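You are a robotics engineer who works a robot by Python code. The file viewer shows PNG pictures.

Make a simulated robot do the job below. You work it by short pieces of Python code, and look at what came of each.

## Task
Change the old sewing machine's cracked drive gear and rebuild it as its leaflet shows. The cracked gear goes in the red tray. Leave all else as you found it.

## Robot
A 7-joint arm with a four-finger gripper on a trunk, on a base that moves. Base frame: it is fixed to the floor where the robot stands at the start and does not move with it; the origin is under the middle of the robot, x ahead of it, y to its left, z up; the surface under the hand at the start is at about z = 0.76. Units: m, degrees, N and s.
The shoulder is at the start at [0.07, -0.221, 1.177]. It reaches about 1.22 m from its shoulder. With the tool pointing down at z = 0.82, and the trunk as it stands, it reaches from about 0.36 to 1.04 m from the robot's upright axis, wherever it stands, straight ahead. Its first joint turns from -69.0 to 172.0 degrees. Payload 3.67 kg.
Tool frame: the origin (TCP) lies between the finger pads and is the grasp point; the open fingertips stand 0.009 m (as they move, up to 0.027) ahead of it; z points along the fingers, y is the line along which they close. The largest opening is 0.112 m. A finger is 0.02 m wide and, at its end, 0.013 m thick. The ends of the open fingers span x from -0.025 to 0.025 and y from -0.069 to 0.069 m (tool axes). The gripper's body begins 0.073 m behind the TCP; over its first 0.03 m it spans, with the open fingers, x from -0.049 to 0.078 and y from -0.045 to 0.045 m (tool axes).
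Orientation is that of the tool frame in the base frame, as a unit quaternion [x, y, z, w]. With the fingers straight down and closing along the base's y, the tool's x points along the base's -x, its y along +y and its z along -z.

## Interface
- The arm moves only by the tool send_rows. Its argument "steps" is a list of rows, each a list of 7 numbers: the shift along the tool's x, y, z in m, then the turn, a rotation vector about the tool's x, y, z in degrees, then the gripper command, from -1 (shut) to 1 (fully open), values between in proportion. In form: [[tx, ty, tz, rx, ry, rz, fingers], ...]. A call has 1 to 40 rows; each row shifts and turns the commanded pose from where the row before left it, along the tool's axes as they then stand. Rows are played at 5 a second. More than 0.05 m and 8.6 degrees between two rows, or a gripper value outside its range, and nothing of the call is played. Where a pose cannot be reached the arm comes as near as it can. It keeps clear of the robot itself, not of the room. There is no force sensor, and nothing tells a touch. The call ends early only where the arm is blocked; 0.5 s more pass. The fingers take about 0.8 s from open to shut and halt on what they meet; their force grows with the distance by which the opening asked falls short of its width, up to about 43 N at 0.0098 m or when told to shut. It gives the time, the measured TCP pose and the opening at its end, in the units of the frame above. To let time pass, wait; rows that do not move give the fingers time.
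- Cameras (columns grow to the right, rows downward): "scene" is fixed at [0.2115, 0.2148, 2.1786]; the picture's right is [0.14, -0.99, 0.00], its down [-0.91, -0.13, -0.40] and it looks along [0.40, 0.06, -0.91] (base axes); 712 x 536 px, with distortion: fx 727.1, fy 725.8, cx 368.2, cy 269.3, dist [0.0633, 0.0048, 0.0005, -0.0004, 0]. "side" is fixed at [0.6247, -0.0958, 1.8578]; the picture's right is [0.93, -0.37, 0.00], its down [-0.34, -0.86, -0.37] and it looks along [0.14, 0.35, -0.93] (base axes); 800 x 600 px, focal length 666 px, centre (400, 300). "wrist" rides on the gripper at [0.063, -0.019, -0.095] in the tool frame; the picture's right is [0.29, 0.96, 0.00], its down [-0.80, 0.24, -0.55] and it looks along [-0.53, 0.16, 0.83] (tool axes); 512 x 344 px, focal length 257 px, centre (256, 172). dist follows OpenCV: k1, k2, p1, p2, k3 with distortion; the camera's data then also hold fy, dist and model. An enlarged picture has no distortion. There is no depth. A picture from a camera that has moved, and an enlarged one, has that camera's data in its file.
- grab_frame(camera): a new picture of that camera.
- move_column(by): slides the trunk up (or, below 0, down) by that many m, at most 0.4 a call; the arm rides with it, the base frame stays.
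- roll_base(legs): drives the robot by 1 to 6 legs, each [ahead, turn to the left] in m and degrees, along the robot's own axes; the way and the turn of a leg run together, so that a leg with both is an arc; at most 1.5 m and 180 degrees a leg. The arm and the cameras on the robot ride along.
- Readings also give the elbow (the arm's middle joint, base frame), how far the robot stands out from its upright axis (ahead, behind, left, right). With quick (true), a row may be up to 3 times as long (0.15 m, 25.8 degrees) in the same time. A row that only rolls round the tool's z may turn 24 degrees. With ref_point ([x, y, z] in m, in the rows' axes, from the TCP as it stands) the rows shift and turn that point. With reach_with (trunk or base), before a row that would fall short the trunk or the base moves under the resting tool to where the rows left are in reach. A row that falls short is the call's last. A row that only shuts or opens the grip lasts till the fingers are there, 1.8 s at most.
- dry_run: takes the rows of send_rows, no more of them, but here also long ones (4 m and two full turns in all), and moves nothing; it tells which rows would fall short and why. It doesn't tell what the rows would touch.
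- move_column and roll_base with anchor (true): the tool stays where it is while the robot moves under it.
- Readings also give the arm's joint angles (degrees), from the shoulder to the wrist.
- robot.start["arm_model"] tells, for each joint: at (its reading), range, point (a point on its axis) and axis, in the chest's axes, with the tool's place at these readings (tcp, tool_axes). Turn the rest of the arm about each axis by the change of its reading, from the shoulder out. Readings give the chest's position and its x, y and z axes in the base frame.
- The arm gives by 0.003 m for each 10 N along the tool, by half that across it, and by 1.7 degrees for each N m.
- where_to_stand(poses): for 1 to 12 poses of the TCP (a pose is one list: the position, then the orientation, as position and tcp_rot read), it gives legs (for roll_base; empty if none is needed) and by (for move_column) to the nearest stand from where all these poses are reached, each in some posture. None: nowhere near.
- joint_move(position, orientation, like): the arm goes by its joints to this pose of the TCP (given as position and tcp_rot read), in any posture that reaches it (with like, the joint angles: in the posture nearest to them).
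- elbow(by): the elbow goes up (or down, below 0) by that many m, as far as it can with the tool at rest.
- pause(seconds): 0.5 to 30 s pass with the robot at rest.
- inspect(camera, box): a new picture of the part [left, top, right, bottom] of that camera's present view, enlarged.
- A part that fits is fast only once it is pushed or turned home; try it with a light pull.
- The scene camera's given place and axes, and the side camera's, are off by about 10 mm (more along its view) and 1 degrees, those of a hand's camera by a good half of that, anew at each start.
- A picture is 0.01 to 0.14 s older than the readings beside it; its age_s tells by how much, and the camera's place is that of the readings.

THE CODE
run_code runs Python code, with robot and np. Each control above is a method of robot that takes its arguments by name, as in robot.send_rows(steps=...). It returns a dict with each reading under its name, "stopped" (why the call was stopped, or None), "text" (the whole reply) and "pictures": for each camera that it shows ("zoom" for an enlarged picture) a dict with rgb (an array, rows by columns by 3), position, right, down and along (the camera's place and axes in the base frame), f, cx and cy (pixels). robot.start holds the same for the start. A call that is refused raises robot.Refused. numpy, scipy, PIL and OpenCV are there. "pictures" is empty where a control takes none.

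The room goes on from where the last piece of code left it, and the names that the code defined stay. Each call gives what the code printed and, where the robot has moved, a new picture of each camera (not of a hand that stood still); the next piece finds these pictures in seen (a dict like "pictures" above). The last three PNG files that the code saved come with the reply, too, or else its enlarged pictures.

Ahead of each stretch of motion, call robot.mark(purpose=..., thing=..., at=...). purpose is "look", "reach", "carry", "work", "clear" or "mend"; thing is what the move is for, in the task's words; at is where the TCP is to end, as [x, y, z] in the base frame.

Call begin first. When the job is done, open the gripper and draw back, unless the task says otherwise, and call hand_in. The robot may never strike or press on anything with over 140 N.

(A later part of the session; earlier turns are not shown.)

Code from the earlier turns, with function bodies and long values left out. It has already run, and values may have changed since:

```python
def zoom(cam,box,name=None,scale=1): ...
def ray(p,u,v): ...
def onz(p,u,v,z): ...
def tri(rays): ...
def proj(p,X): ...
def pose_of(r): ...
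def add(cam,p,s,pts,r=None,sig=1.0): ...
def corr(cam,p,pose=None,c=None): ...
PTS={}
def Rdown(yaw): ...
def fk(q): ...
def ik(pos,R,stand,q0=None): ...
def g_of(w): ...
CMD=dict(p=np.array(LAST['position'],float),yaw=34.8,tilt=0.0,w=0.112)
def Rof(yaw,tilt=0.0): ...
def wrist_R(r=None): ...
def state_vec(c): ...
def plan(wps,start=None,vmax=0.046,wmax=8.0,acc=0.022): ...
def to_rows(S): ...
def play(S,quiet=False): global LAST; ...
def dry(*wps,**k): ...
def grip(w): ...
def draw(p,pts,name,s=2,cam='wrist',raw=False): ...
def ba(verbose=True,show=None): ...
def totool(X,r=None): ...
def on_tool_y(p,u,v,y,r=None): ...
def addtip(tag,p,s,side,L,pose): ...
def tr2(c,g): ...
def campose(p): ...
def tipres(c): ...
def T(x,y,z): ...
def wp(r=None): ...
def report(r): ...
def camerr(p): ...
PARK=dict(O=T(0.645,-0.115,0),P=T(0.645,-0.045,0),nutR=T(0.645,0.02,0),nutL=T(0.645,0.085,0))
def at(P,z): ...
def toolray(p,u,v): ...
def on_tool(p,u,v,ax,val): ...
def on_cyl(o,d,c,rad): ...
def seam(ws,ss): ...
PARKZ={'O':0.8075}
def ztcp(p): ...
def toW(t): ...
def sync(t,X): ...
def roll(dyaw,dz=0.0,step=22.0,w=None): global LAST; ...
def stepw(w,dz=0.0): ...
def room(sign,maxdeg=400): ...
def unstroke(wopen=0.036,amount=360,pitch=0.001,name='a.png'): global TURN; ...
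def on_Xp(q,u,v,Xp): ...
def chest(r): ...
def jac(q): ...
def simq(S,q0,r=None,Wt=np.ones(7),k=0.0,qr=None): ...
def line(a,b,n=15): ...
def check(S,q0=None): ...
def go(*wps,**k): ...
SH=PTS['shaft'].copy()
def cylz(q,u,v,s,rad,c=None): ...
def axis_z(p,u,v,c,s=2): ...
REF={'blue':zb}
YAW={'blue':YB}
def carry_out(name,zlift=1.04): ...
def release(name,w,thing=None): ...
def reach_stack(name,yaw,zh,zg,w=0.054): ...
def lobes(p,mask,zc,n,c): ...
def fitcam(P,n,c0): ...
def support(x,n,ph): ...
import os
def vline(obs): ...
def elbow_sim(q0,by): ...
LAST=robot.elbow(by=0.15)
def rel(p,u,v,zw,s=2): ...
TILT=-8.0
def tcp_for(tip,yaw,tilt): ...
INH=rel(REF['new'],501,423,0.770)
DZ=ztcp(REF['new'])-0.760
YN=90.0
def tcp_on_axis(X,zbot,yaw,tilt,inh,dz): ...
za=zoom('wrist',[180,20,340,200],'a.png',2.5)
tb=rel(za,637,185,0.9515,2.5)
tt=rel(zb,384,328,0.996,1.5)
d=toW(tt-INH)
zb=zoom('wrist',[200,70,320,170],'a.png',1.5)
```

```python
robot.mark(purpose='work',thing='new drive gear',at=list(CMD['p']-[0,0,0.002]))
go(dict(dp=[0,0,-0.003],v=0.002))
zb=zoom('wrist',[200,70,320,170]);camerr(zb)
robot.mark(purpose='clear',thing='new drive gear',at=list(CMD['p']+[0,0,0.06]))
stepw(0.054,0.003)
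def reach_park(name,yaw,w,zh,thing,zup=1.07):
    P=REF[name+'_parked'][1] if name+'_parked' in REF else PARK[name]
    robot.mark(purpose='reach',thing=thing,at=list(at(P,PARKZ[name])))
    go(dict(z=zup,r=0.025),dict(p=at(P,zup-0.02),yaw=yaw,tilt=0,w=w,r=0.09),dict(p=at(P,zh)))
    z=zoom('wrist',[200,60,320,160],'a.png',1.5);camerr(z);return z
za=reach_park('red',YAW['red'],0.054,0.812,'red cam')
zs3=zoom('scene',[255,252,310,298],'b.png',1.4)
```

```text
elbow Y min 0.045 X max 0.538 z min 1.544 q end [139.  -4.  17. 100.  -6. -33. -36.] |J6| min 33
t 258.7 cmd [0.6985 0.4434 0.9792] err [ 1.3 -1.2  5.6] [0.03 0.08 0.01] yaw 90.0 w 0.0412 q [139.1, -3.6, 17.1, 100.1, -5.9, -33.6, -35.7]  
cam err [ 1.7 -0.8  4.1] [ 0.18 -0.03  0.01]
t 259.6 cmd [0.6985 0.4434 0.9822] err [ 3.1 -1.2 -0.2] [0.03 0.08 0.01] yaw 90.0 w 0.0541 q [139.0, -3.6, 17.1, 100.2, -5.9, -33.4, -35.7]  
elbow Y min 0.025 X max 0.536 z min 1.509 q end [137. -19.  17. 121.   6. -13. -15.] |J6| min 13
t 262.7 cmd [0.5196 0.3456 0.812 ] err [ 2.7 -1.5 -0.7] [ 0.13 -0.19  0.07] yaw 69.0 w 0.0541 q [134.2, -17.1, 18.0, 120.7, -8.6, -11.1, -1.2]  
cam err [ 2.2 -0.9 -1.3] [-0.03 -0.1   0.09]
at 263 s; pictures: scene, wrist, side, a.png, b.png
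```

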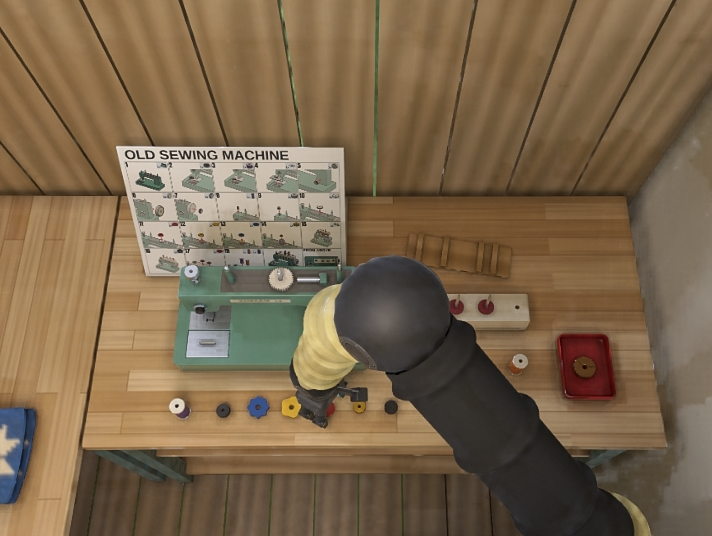

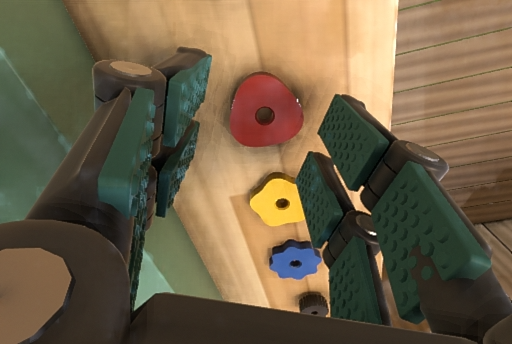

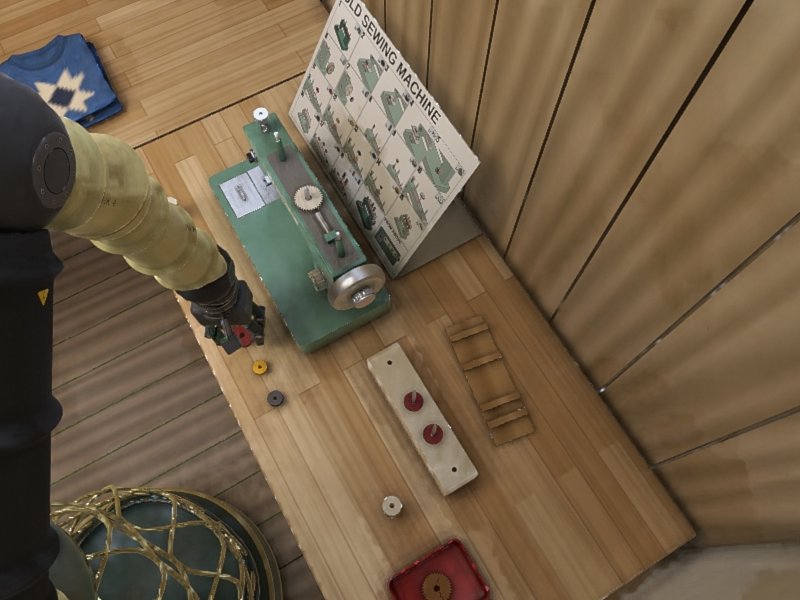

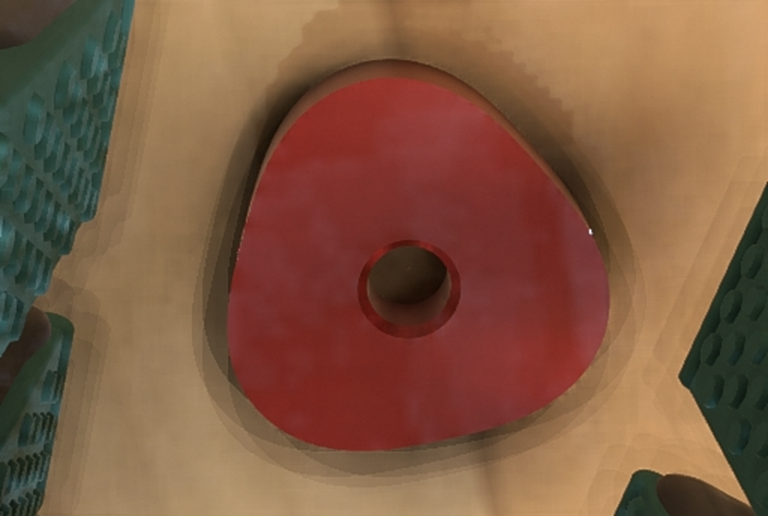

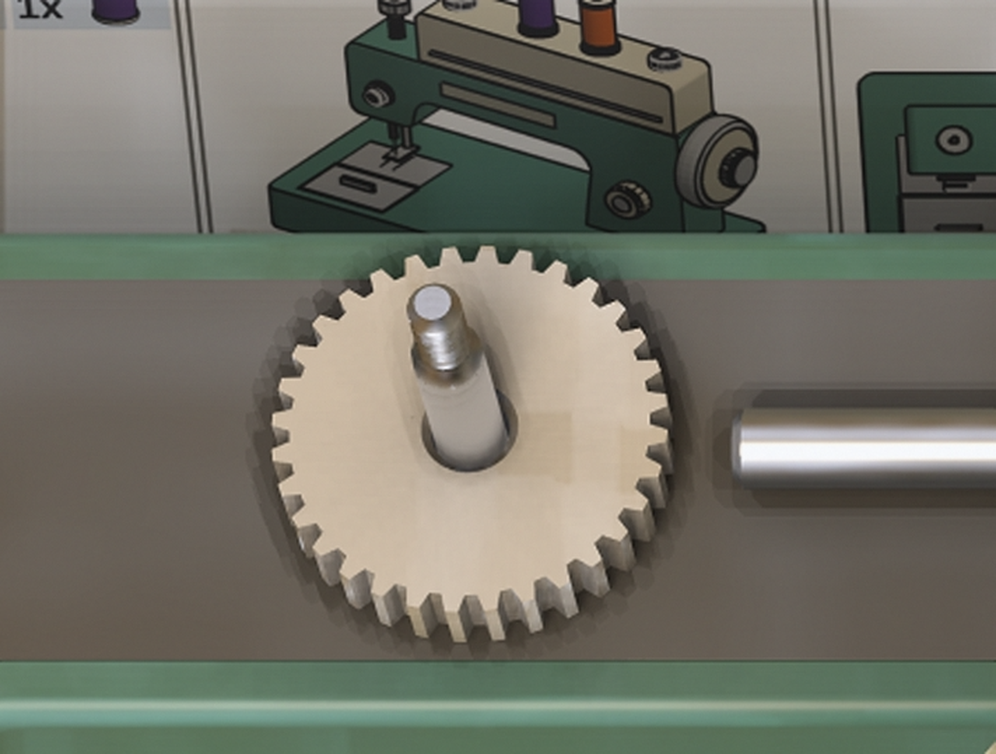

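```python
zd=zoom('side',[270,150,350,230],'b.png',1.5)
def pick(name,z,uv,ztop,zg,wopen,wgrip,s=1.5,yaw=None,dzs=0.0):
    t=rel(z,*uv,ztop,s);P=CMD['p']+toW(t);print('part',t,P)
    CMD['p'][2]+=dzs
    go(dict(p=at(P,zg),w=wopen,v=0.015,**({} if yaw is None else dict(yaw=yaw))))
    grip(wgrip)
    zb=zoom('wrist',[200,70,320,170],'a.png',1.5);camerr(zb);REF[name+'_held']=zb;return zb
zb=pick('red',za,(409,289),0.768,0.7885,0.05,0.032,dzs=-0.0005)
```

```text
part [-0.      0.0034  0.0432] [0.5165 0.3468 0.7688]
elbow Y min 0.156 X max 0.500 z min 1.478 q end [132. -18.  17. 120.  -8.  -9.  -1.] |J6| min 9
t 263.6 cmd [0.5165 0.3468 0.7885] err [ 2.3 -0.   0.6] [ 0.13 -0.19 -0.02] yaw 69.0 w 0.0498 q [131.7, -18.0, 17.6, 119.9, -11.6, -9.5, 2.0]  
t 264.2 cmd [0.5165 0.3468 0.7885] err [2.3 0.1 0.5] [ 0.13 -0.19 -0.02] yaw 69.0 w 0.0392 q [131.6, -17.9, 17.6, 119.8, -11.6, -9.5, 2.0]  
cam err [ 1.7  0.8 -1.3] [ 0.19 -0.19 -0.05]
at 264 s; pictures: scene, wrist, side, b.png, a.png
```

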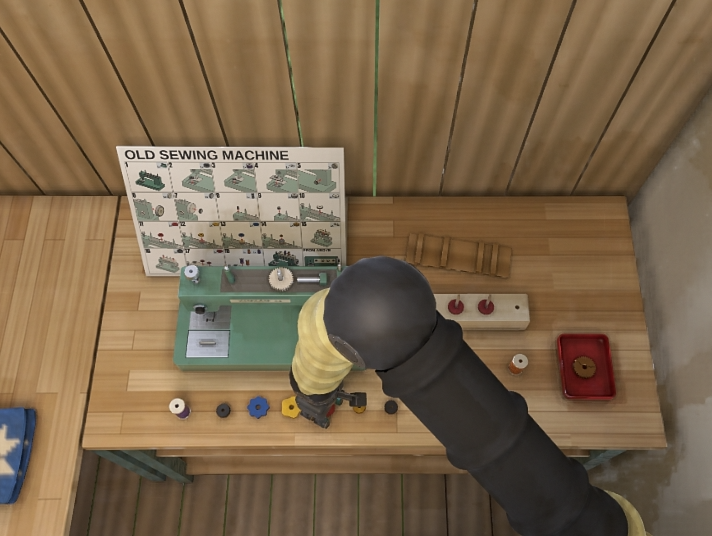

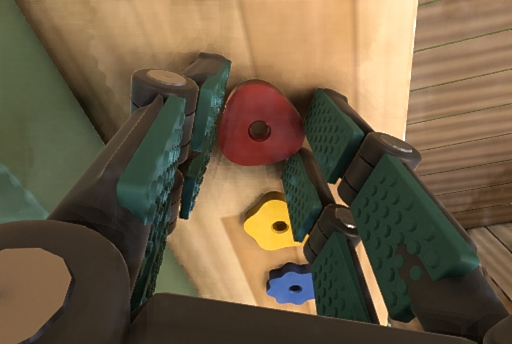

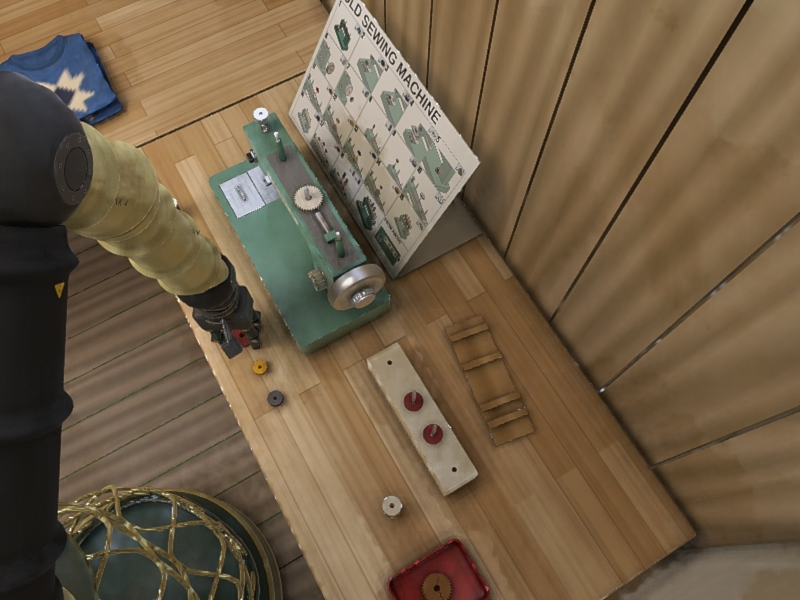

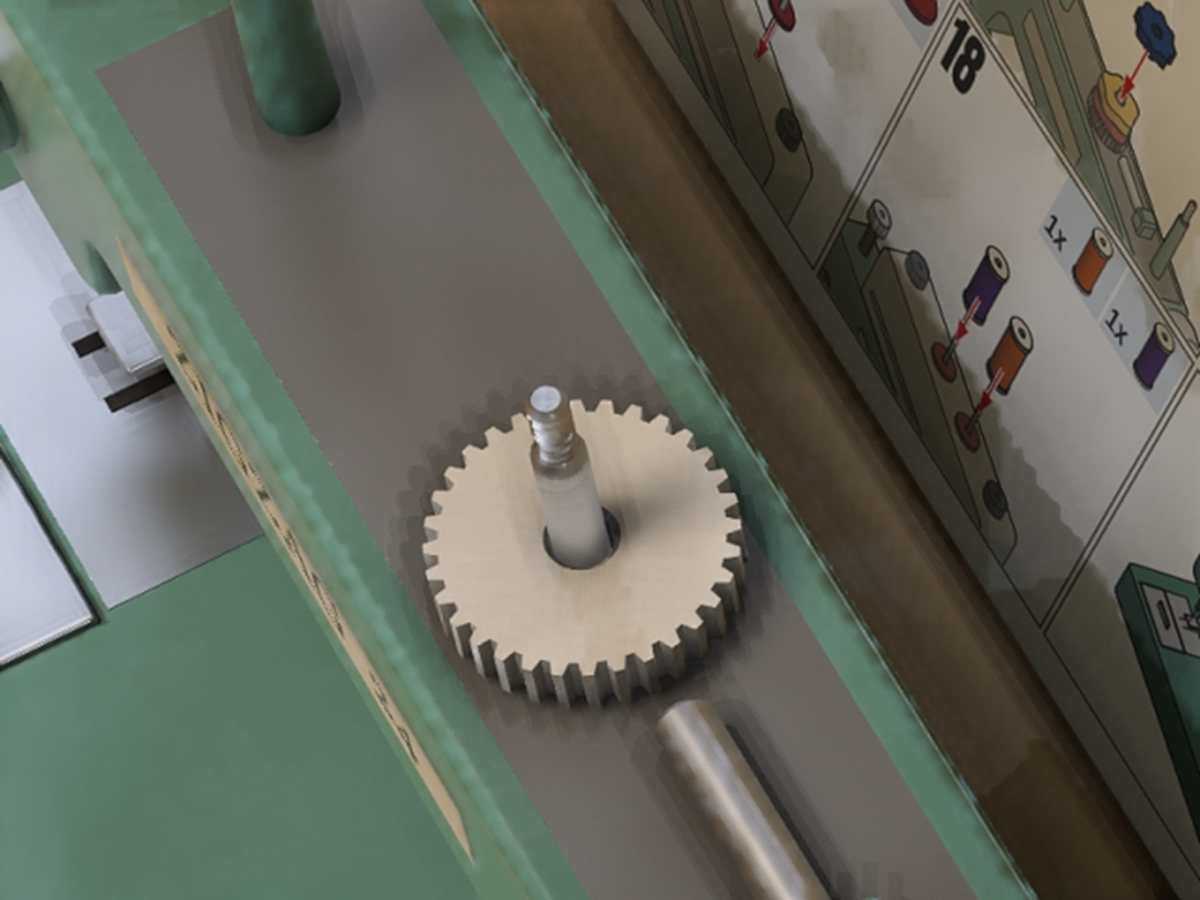

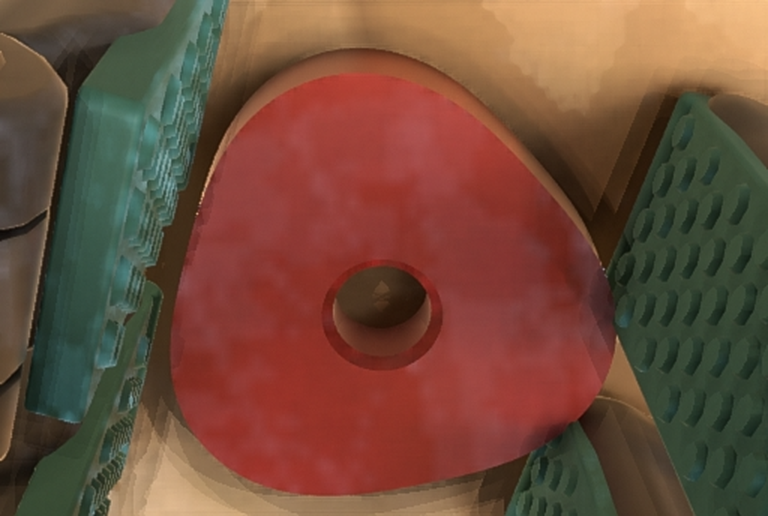

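```python
CMD['p'][:2]+=[0.0022,-0.0005]
SHR=np.array([0.6993,0.4459,0.996])
def meas():
    p=robot.grab_frame(camera='wrist')['pictures']['wrist']
    return (campose(p)[0]+np.array(LAST['position']))/2
def trim(k=0.7,kz=0.5):
    e=meas()-CMD['p'];print('mean err',np.round(e*1000,1));CMD['p']+=e*[k,k,kz];return e
def inhand(z,uv,zt,s=1.5):
    t=on_tool(z,uv[0]/s,uv[1]/s,2,zt);t[1]+=0.0003;print('in hand',t);return t
def put_on_shaft(thing,inh,dz,zseat,X=None,ztip=0.996,zup=1.07,press=0.002,yaw=None):
    X=SHR if X is None else X;yaw=CMD['yaw'] if yaw is None else yaw
    f=lambda zb:tcp_on_axis(X,zb,yaw,0,inh,dz)
    robot.mark(purpose='carry',thing=thing,at=list(f(zseat)))
    go(dict(dp=[0,0,0.03],v=0.025,r=0.01),dict(p=at(CMD['p']*0.85+f(0)*0.15,zup),yaw=(yaw+CMD['yaw'])/2,r=0.09),dict(p=at(f(0),zup),yaw=yaw,r=0.025),dict(p=f(ztip+0.018)),dict(p=f(ztip+0.004),v=0.012))
    e=trim();assert np.hypot(e[0],e[1])<0.005
    go(dict(p=f(ztip+0.002),v=0.003),dict(p=f(ztip-0.005),v=0.005))
    e=meas()-CMD['p'];print('entered',np.round(e*1000,1))
    return f
def seat(f,zseat,press=0.002):
    go(dict(p=f(max(zseat,0.981)),v=0.005),dict(p=f(zseat-press),v=0.010))
    z=zoom('wrist',[200,70,320,170],'a.png',1.5);camerr(z);return z
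inh=inhand(zb,(382,314),0.0205)
f=put_on_shaft('red cam',inh,0.0285,0.9615)
zb=zoom('wrist',[200,70,320,170],'a.png',1.5)
```

```text
in hand [0.0007 0.0001 0.0205]
elbow Y min 0.006 X max 0.525 z min 1.477 q end [141.  -4.  20.  95. -13. -48.  -7.] |J6| min 10
t 267.4 cmd [0.6997 0.4465 1.0285] err [-2.1 -0.5 -1. ] [ 0.13 -0.19  0.07] yaw 69.0 w 0.0392 q [140.6, -4.4, 19.5, 95.5, -12.7, -46.3, -7.6]  
mean err [-1.7 -0.1 -0.3]
elbow Y min 0.046 X max 0.529 z min 1.550 q end [140.  -4.  19.  95. -13. -46.  -8.] |J6| min 46
t 268.5 cmd [0.6997 0.4465 1.0195] err [-1.1 -0.2 -0.5] [ 0.13 -0.19  0.07] yaw 69.0 w 0.0392 q [139.9, -4.5, 19.3, 95.5, -12.8, -45.7, -7.6]  
entered [-1.1 -0.8 -0.7]
at 268 s; pictures: scene, wrist, side, a.png
```

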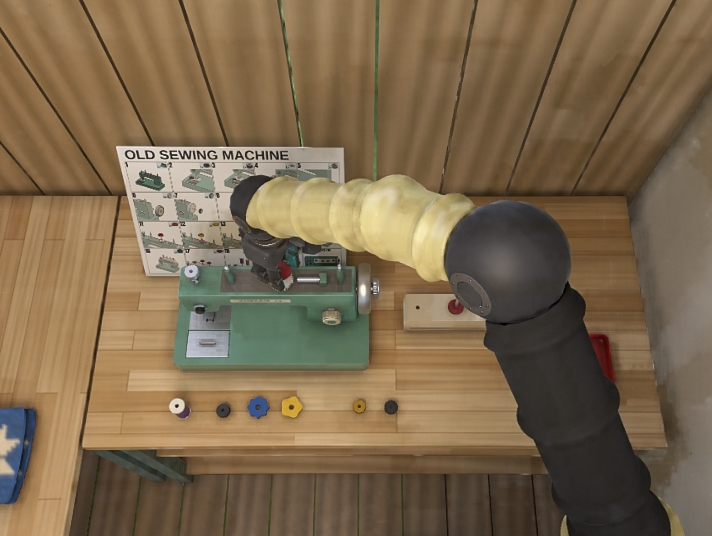

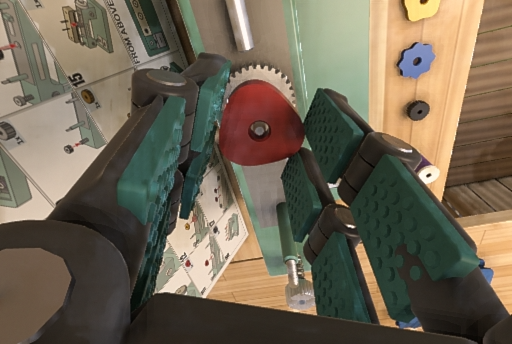

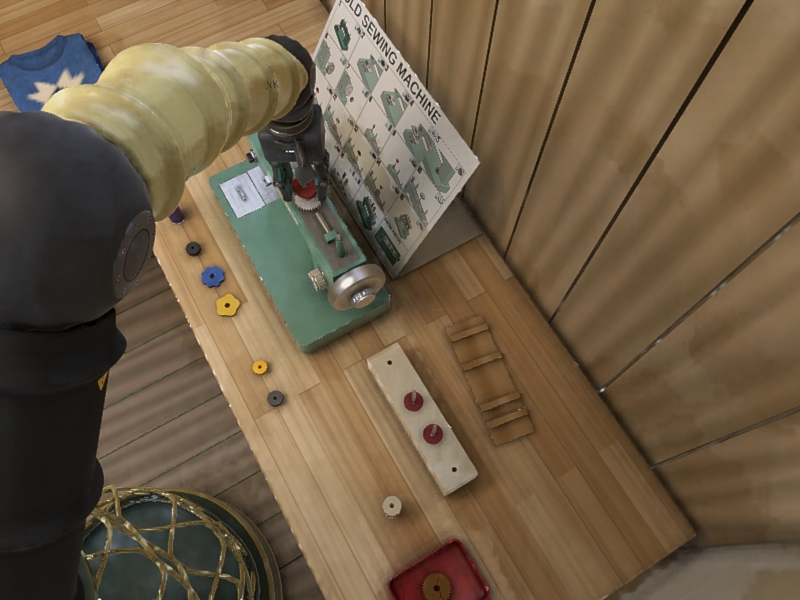

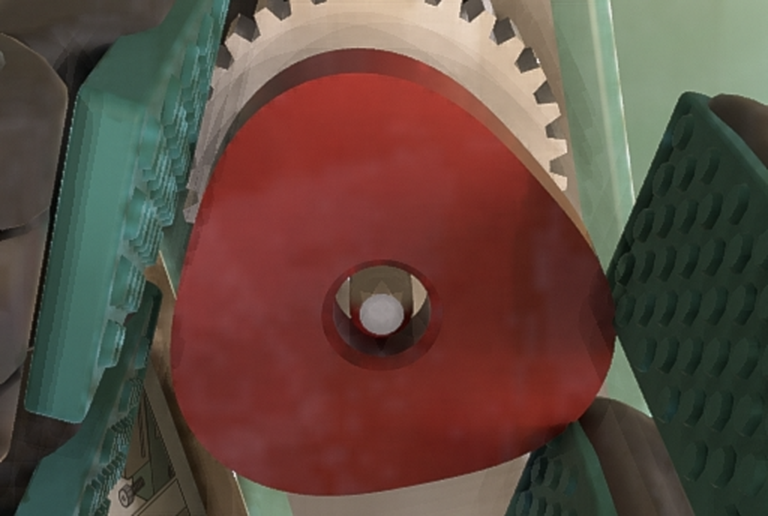

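```python
CMD['p'][:2]+=[-0.0002,-0.0005]
zb=seat(f,0.9615,press=0.0025);os.rename('a.png','c.png')
e=meas()-CMD['p'];print(e);assert e[2]<0.006
robot.mark(purpose='clear',thing='red cam',at=list(CMD['p']+[0,0,0.06]))
stepw(0.052,0.002)
za=reach_park('yellow',YAW['yellow'],0.054,0.812,'yellow cam')
zs3=zoom('scene',[255,252,310,298],'b.png',1.2)
```

```text
elbow Y min 0.048 X max 0.539 z min 1.535 q end [137.  -5.  19.  96. -13. -43.  -7.] |J6| min 43
t 269.8 cmd [0.6997 0.4465 0.9875] err [ 0.7 -0.3  1.6] [ 0.13 -0.19 -0.02] yaw 69.0 w 0.0392 q [137.7, -5.1, 18.7, 95.7, -13.0, -43.2, -7.4]  
cam err [1.2 0.7 1.3] [ 0.1  -0.13  0.14]
[0.001  0.0002 0.0015]
t 270.6 cmd [0.6997 0.4465 0.9895] err [ 1.  -0.4  0.8] [ 0.13 -0.19 -0.02] yaw 69.0 w 0.0524 q [137.7, -5.1, 18.7, 95.7, -13.0, -43.2, -7.5]  
elbow Y min 0.030 X max 0.538 z min 1.482 q end [132. -19.  22. 113. -15. -17.  -5.] |J6| min 17
t 273.5 cmd [0.51   0.4099 0.812 ] err [0.4 0.9 0.5] [ 0.01  0.16 -0.35] yaw 82.0 w 0.0535 q [132.1, -17.7, 22.5, 113.5, -18.6, -17.3, -1.3]  
cam err [ 1.3  0.6 -1.1] [ 0.04 -0.   -0.4 ]
at 273 s; pictures: scene, wrist, side, c.png, a.png, b.png
```

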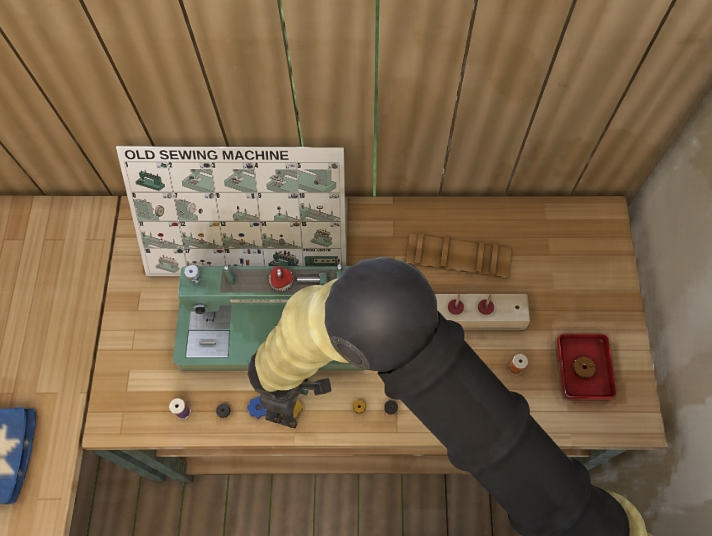

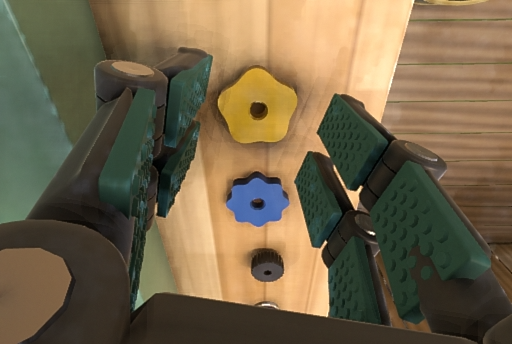

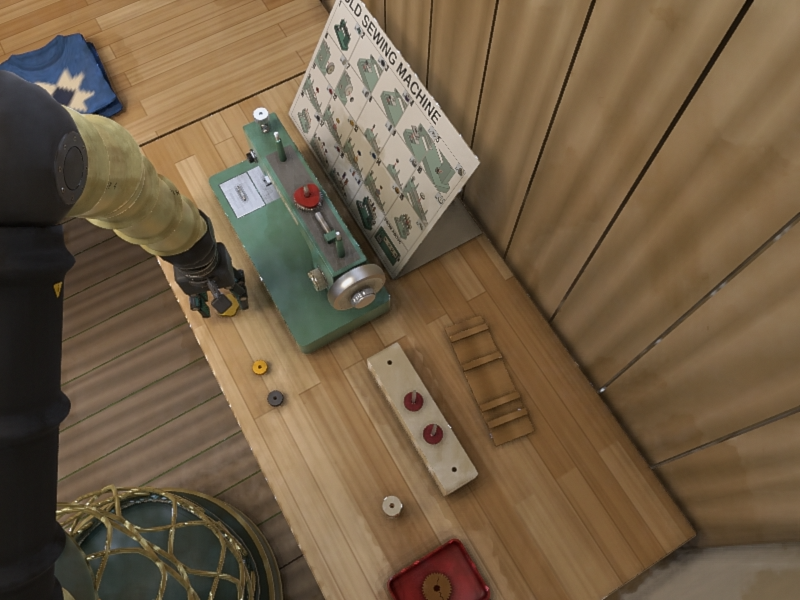

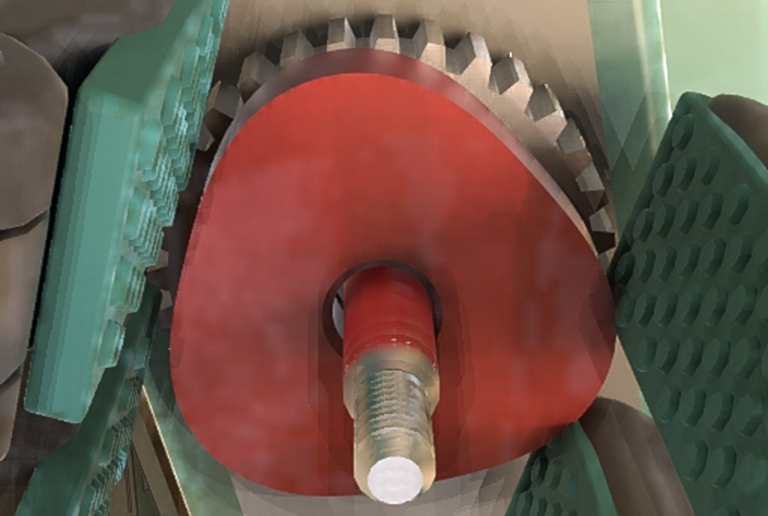

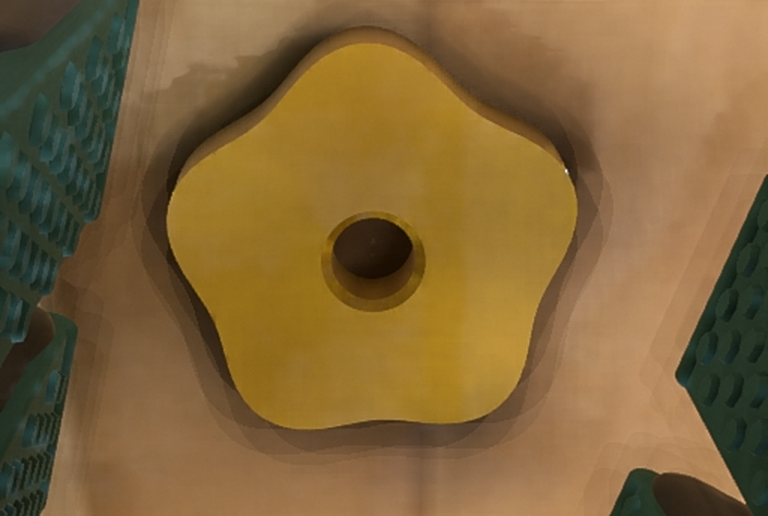

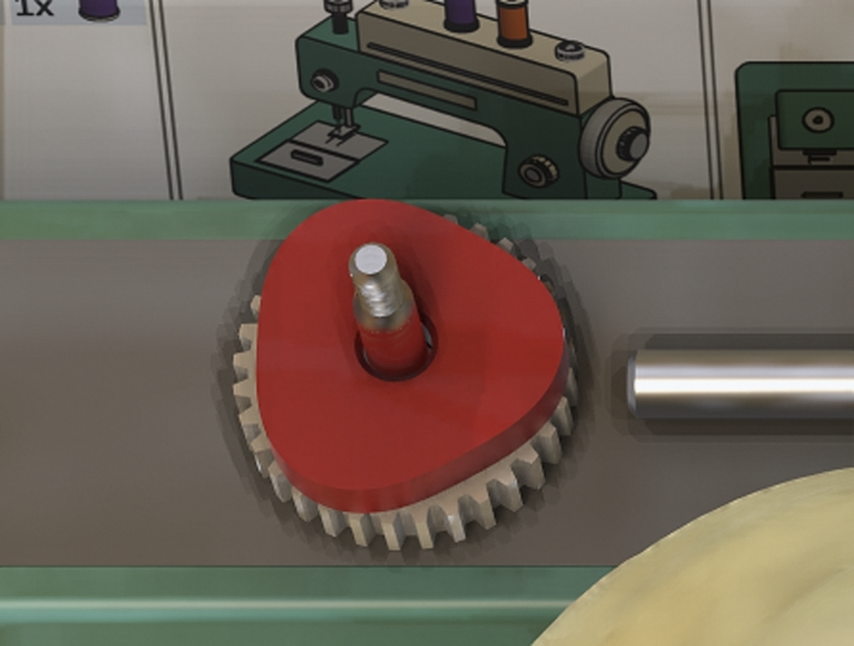

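```python
zb=pick('yellow',za,(373,261),0.768,0.7885,0.05,0.032);os.rename('a.png','b.png')
assert 0.037<LAST['gripper_width']<0.042
SHR=np.array([0.6990,0.4460,0.996])
f=put_on_shaft('yellow cam',np.array([0.0003,0,0.0205]),0.0285,0.9695)
zb=zoom('wrist',[200,70,320,170],'a.png',1.5);os.remove('b.png')
```

```text
part [ 0.0016 -0.001   0.0436] [0.5107 0.4081 0.7684]
elbow Y min 0.166 X max 0.505 z min 1.463 q end [130. -19.  21. 113. -19. -15.  -1.] |J6| min 15
t 274.3 cmd [0.5107 0.4081 0.7885] err [ 0.9  0.2 -0.7] [-0.08  0.09 -0.03] yaw 82.0 w 0.0501 q [129.7, -18.7, 21.2, 112.8, -19.0, -15.4, -1.4]  
t 274.9 cmd [0.5107 0.4081 0.7885] err [ 1.1  0.2 -0.6] [-0.08  0.09 -0.03] yaw 82.0 w 0.0393 q [129.7, -18.7, 21.1, 112.8, -19.0, -15.3, -1.4]  
cam err [-0.1  0.4 -2.8] [ 0.05  0.07 -0.03]
elbow Y min 0.005 X max 0.547 z min 1.463 q end [139.  -0.  24.  95. -20. -49. -15.] |J6| min 16
t 277.9 cmd [0.699  0.4463 1.0285] err [-0.8 -0.3  0.7] [-0.01 -0.16 -0.19] yaw 82.0 w 0.0393 q [139.0, -0.3, 23.8, 95.4, -20.9, -47.8, -14.3]  
mean err [-0.9 -0.  -0.4]
elbow Y min 0.019 X max 0.553 z min 1.541 q end [138.  -0.  24.  95. -21. -47. -14.] |J6| min 47
t 278.7 cmd [0.699  0.4463 1.0195] err [-0.1  0.7  0.2] [-0.01 -0.16 -0.03] yaw 82.0 w 0.0393 q [138.3, -0.4, 23.6, 95.5, -21.1, -47.1, -14.3]  
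entered [0.7 0.5 0.1]
at 279 s; pictures: scene, wrist, side, a.png
```

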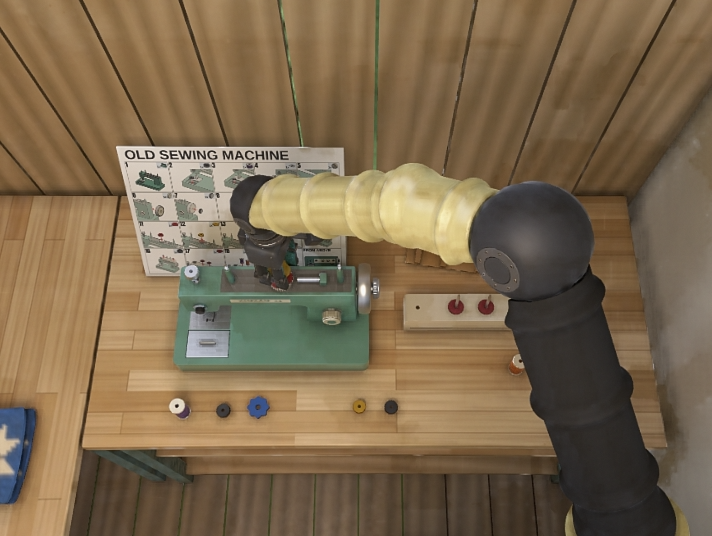

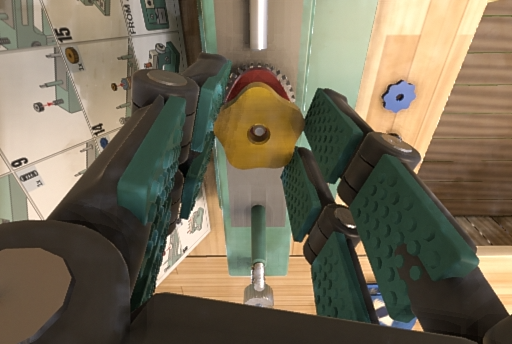

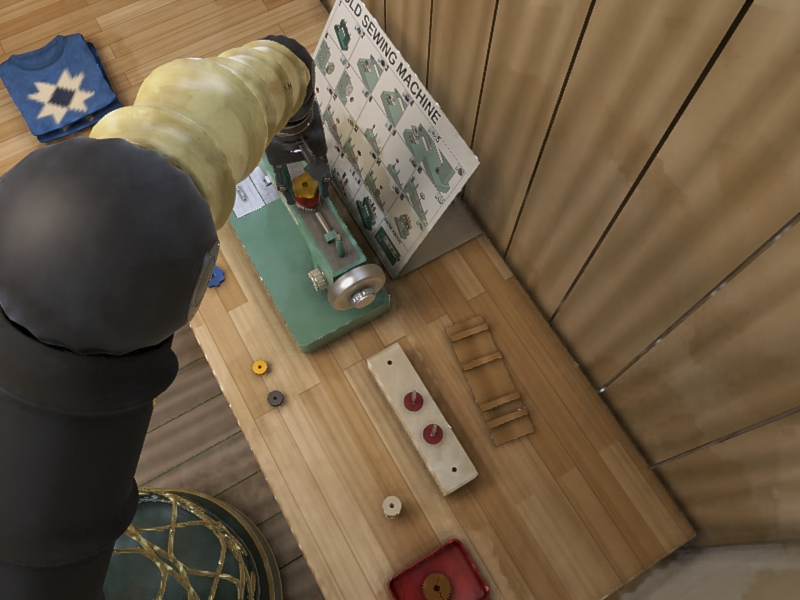

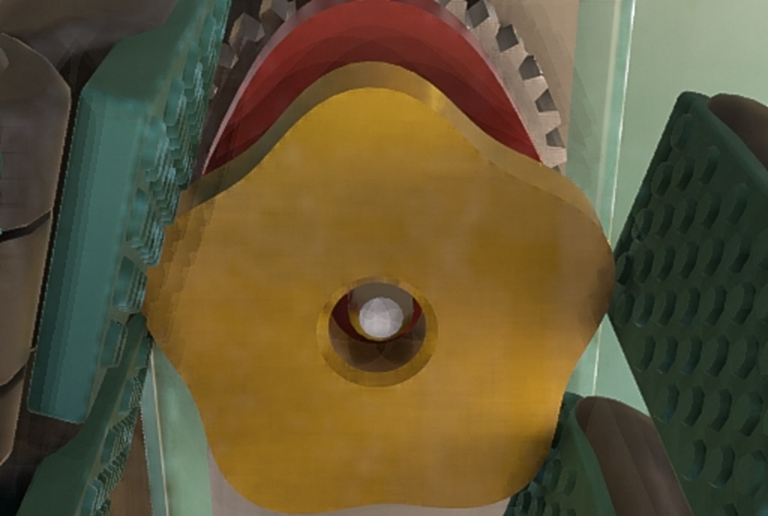

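```python
CMD['p'][:2]+=[0.0004,0]
zb=seat(f,0.9695,press=0.0032);os.remove('a.png')
e=meas()-CMD['p'];print(e);assert e[2]<0.006
robot.mark(purpose='clear',thing='yellow cam',at=list(CMD['p']+[0,0,0.06]))
stepw(0.052,0.002)
za=reach_park('blue',YAW['blue'],0.054,0.812,'blue cam')
zs3=zoom('scene',[255,252,310,298],'b.png',1.2)
```

```text
elbow Y min 0.022 X max 0.560 z min 1.530 q end [137.  -1.  23.  96. -21. -45. -14.] |J6| min 45
t 279.8 cmd [0.699  0.4463 0.9948] err [-0.1 -0.2  2. ] [-0.09 -0.08 -0.03] yaw 82.0 w 0.039 q [136.7, -1.1, 23.0, 95.6, -21.3, -45.4, -14.1]  
cam err [-0.4  0.5  2.2] [-0.08 -0.12 -0.05]
[-0.0003  0.0002  0.0021]
t 281.0 cmd [0.699  0.4463 0.9968] err [ 0.4  1.4 -0.1] [-0.09 -0.08 -0.03] yaw 82.0 w 0.0519 q [136.7, -1.0, 23.0, 95.5, -21.3, -45.5, -14.2]  
elbow Y min 0.012 X max 0.560 z min 1.463 q end [130. -21.  24. 106. -16. -23.   4.] |J6| min 23
t 283.9 cmd [0.5004 0.4742 0.812 ] err [ 1.3 -0.9 -0.8] [ 0.03 -0.41  0.27] yaw 76.7 w 0.0536 q [129.2, -18.4, 26.1, 105.8, -24.5, -23.4, 10.8]  
cam err [ 1.5 -0.9 -0.9] [-0.   -0.3   0.24]
at 284 s; pictures: scene, wrist, side, a.png, b.png
```

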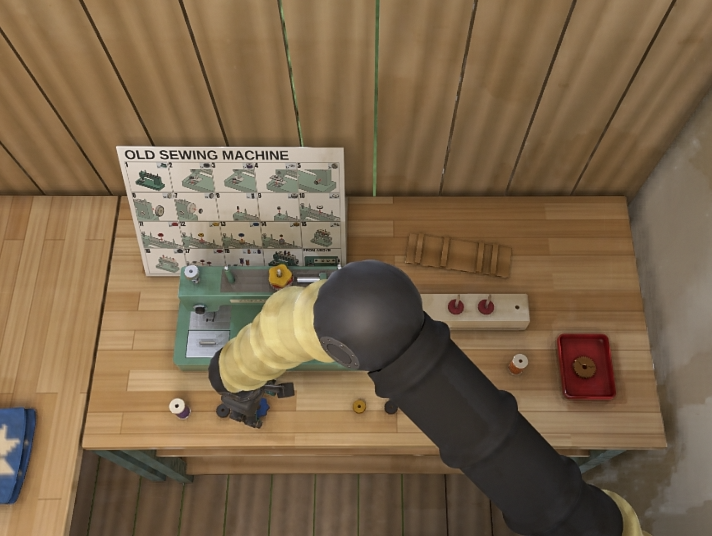

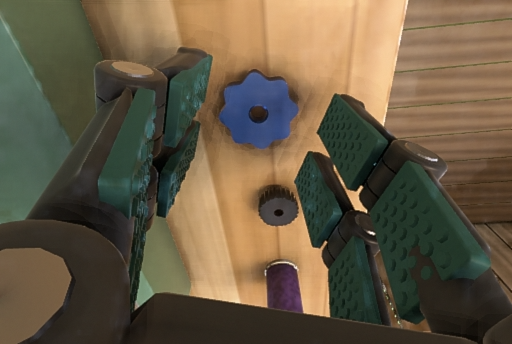

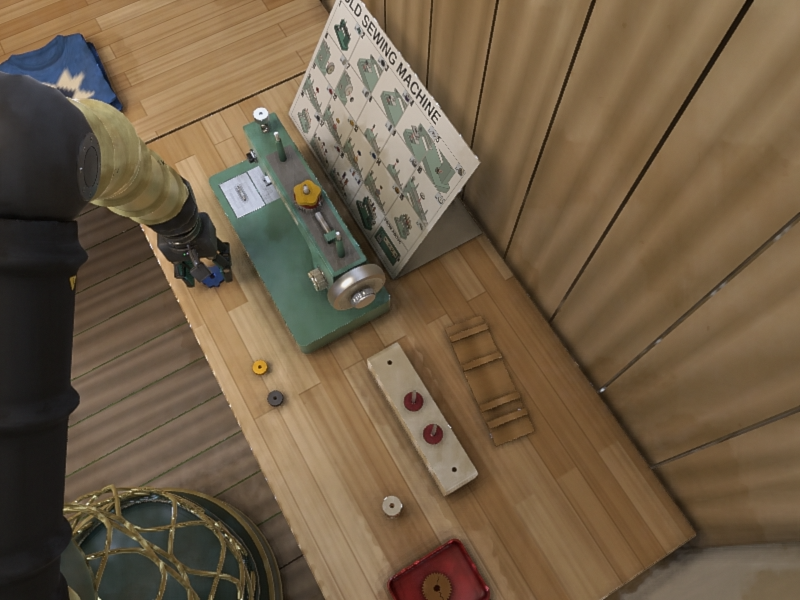

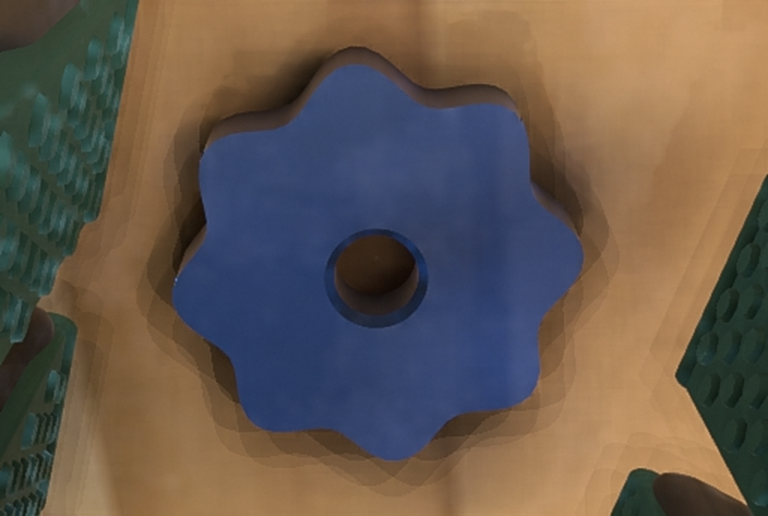

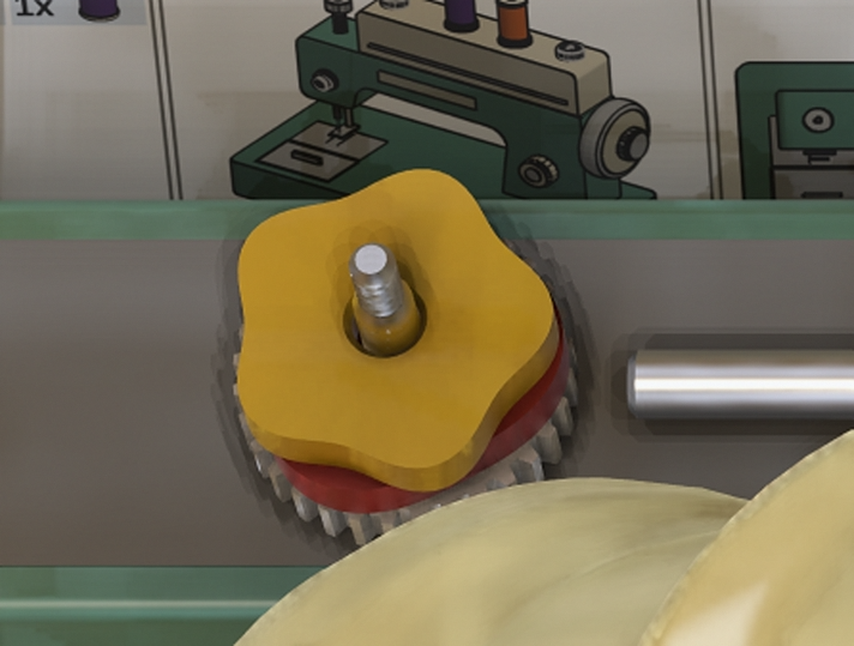

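```python
zb=pick('blue',za,(377,278),0.768,0.7892,0.05,0.032);os.remove('a.png')
assert 0.037<LAST['gripper_width']<0.042
SHR=np.array([0.6987,0.4458,0.996])
f=put_on_shaft('blue cam',np.array([0.0,0,0.0205]),0.0285,0.9775)
zb=zoom('wrist',[200,70,320,170],'a.png',1.5)
```

```text
part [ 0.0002 -0.0001  0.0433] [0.5005 0.474  0.7687]
elbow Y min 0.179 X max 0.511 z min 1.443 q end [127. -19.  25. 105. -25. -22.  11.] |J6| min 22
t 284.9 cmd [0.5005 0.474  0.7892] err [ 2.2 -1.  -0.5] [ 0.05 -0.25 -0.31] yaw 76.7 w 0.0496 q [126.5, -18.2, 25.9, 105.0, -29.3, -22.6, 15.3]  
t 285.5 cmd [0.5005 0.474  0.7892] err [ 2.1 -0.8 -0.6] [ 0.03 -0.41 -0.31] yaw 76.7 w 0.0388 q [126.5, -18.2, 25.9, 104.9, -29.3, -22.6, 15.3]  
cam err [ 0.3  0.1 -0.6] [-0.01 -0.19 -0.24]
elbow Y min -0.017 X max 0.577 z min 1.441 q end [137.   5.  29.  95. -30. -51.  -3.] |J6| min 23
t 288.7 cmd [0.6987 0.4458 1.0285] err [-1.4 -0.7  2.1] [ 0.03 -0.41 -0.31] yaw 76.7 w 0.0388 q [137.1, 4.2, 28.7, 95.6, -29.5, -50.1, -2.4]  
mean err [-1.4 -1.   2. ]
elbow Y min -0.010 X max 0.581 z min 1.529 q end [136.   4.  29.  95. -30. -49.  -3.] |J6| min 49
t 289.7 cmd [0.6987 0.4458 1.0195] err [ 2.   0.4 -0.9] [ 0.05 -0.25 -0.31] yaw 76.7 w 0.0388 q [136.2, 3.9, 28.3, 95.4, -29.7, -49.2, -2.4]  
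entered [ 2.2  0.6 -0.9]
at 290 s; pictures: scene, wrist, side, a.png
```

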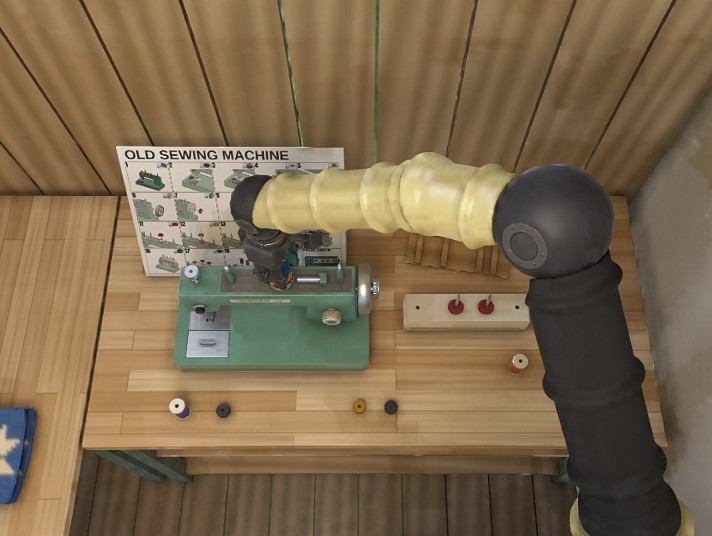

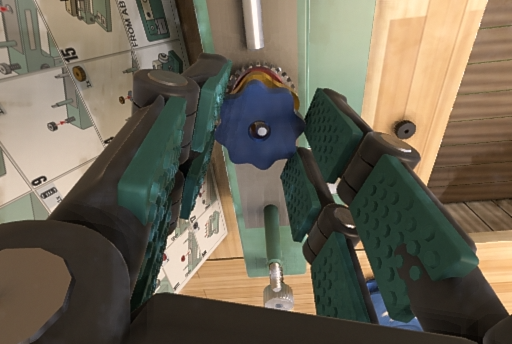

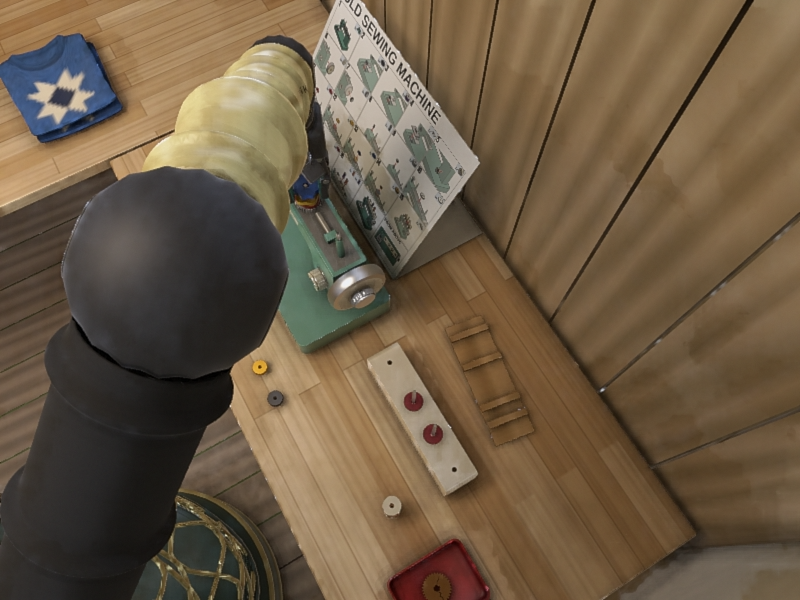

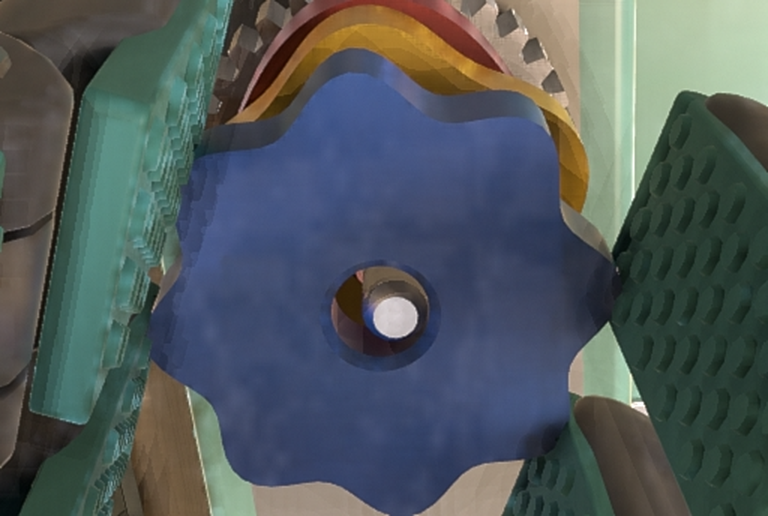

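```python
CMD['p'][:2]+=[0.0015,-0.0004]
zb=seat(f,0.9775,press=0.002);os.rename('a.png','c.png')
e=meas()-CMD['p'];print(e);assert e[2]<0.006
robot.mark(purpose='clear',thing='blue cam',at=list(CMD['p']+[0,0,0.06]))
stepw(0.052,0.002)
za=reach_park('brass',170,0.040,0.812,'brass cam nut')
zs3=zoom('scene',[255,252,310,298],'b.png',1.2)
```

```text
elbow Y min -0.006 X max 0.585 z min 1.522 q end [135.   4.  28.  96. -30. -48.  -2.] |J6| min 48
t 290.8 cmd [0.6987 0.4458 1.004 ] err [1.1 1.4 3. ] [ 0.21 -0.27 -0.31] yaw 76.7 w 0.0388 q [135.4, 3.5, 27.9, 95.7, -29.9, -48.0, -2.2]  
cam err [-0.   1.5  1.4] [ 0.08 -0.27 -0.34]
[0.0005 0.0015 0.0022]
t 291.6 cmd [0.6987 0.4458 1.006 ] err [0.9 1.  1.4] [ 0.05 -0.25 -0.31] yaw 76.7 w 0.0515 q [135.5, 3.5, 27.9, 95.8, -29.8, -48.0, -2.2]  
elbow Y min -0.169 X max 0.638 z min 1.469 q end [128.   9.  29. 128. -79. -28. -45.] |J6| min 28
t 295.9 cmd [0.5292 0.2813 0.812 ] err [ 1.9  0.7 -2.4] [-0.13 -0.22 -0.1 ] yaw 170.0 w 0.0407 q [125.9, 8.1, 28.7, 127.0, -82.7, -27.9, -41.6]  
cam err [ 0.2  1.4 -1.7] [-0.06 -0.21 -0.13]
at 296 s; pictures: scene, wrist, side, c.png, a.png, b.png
```

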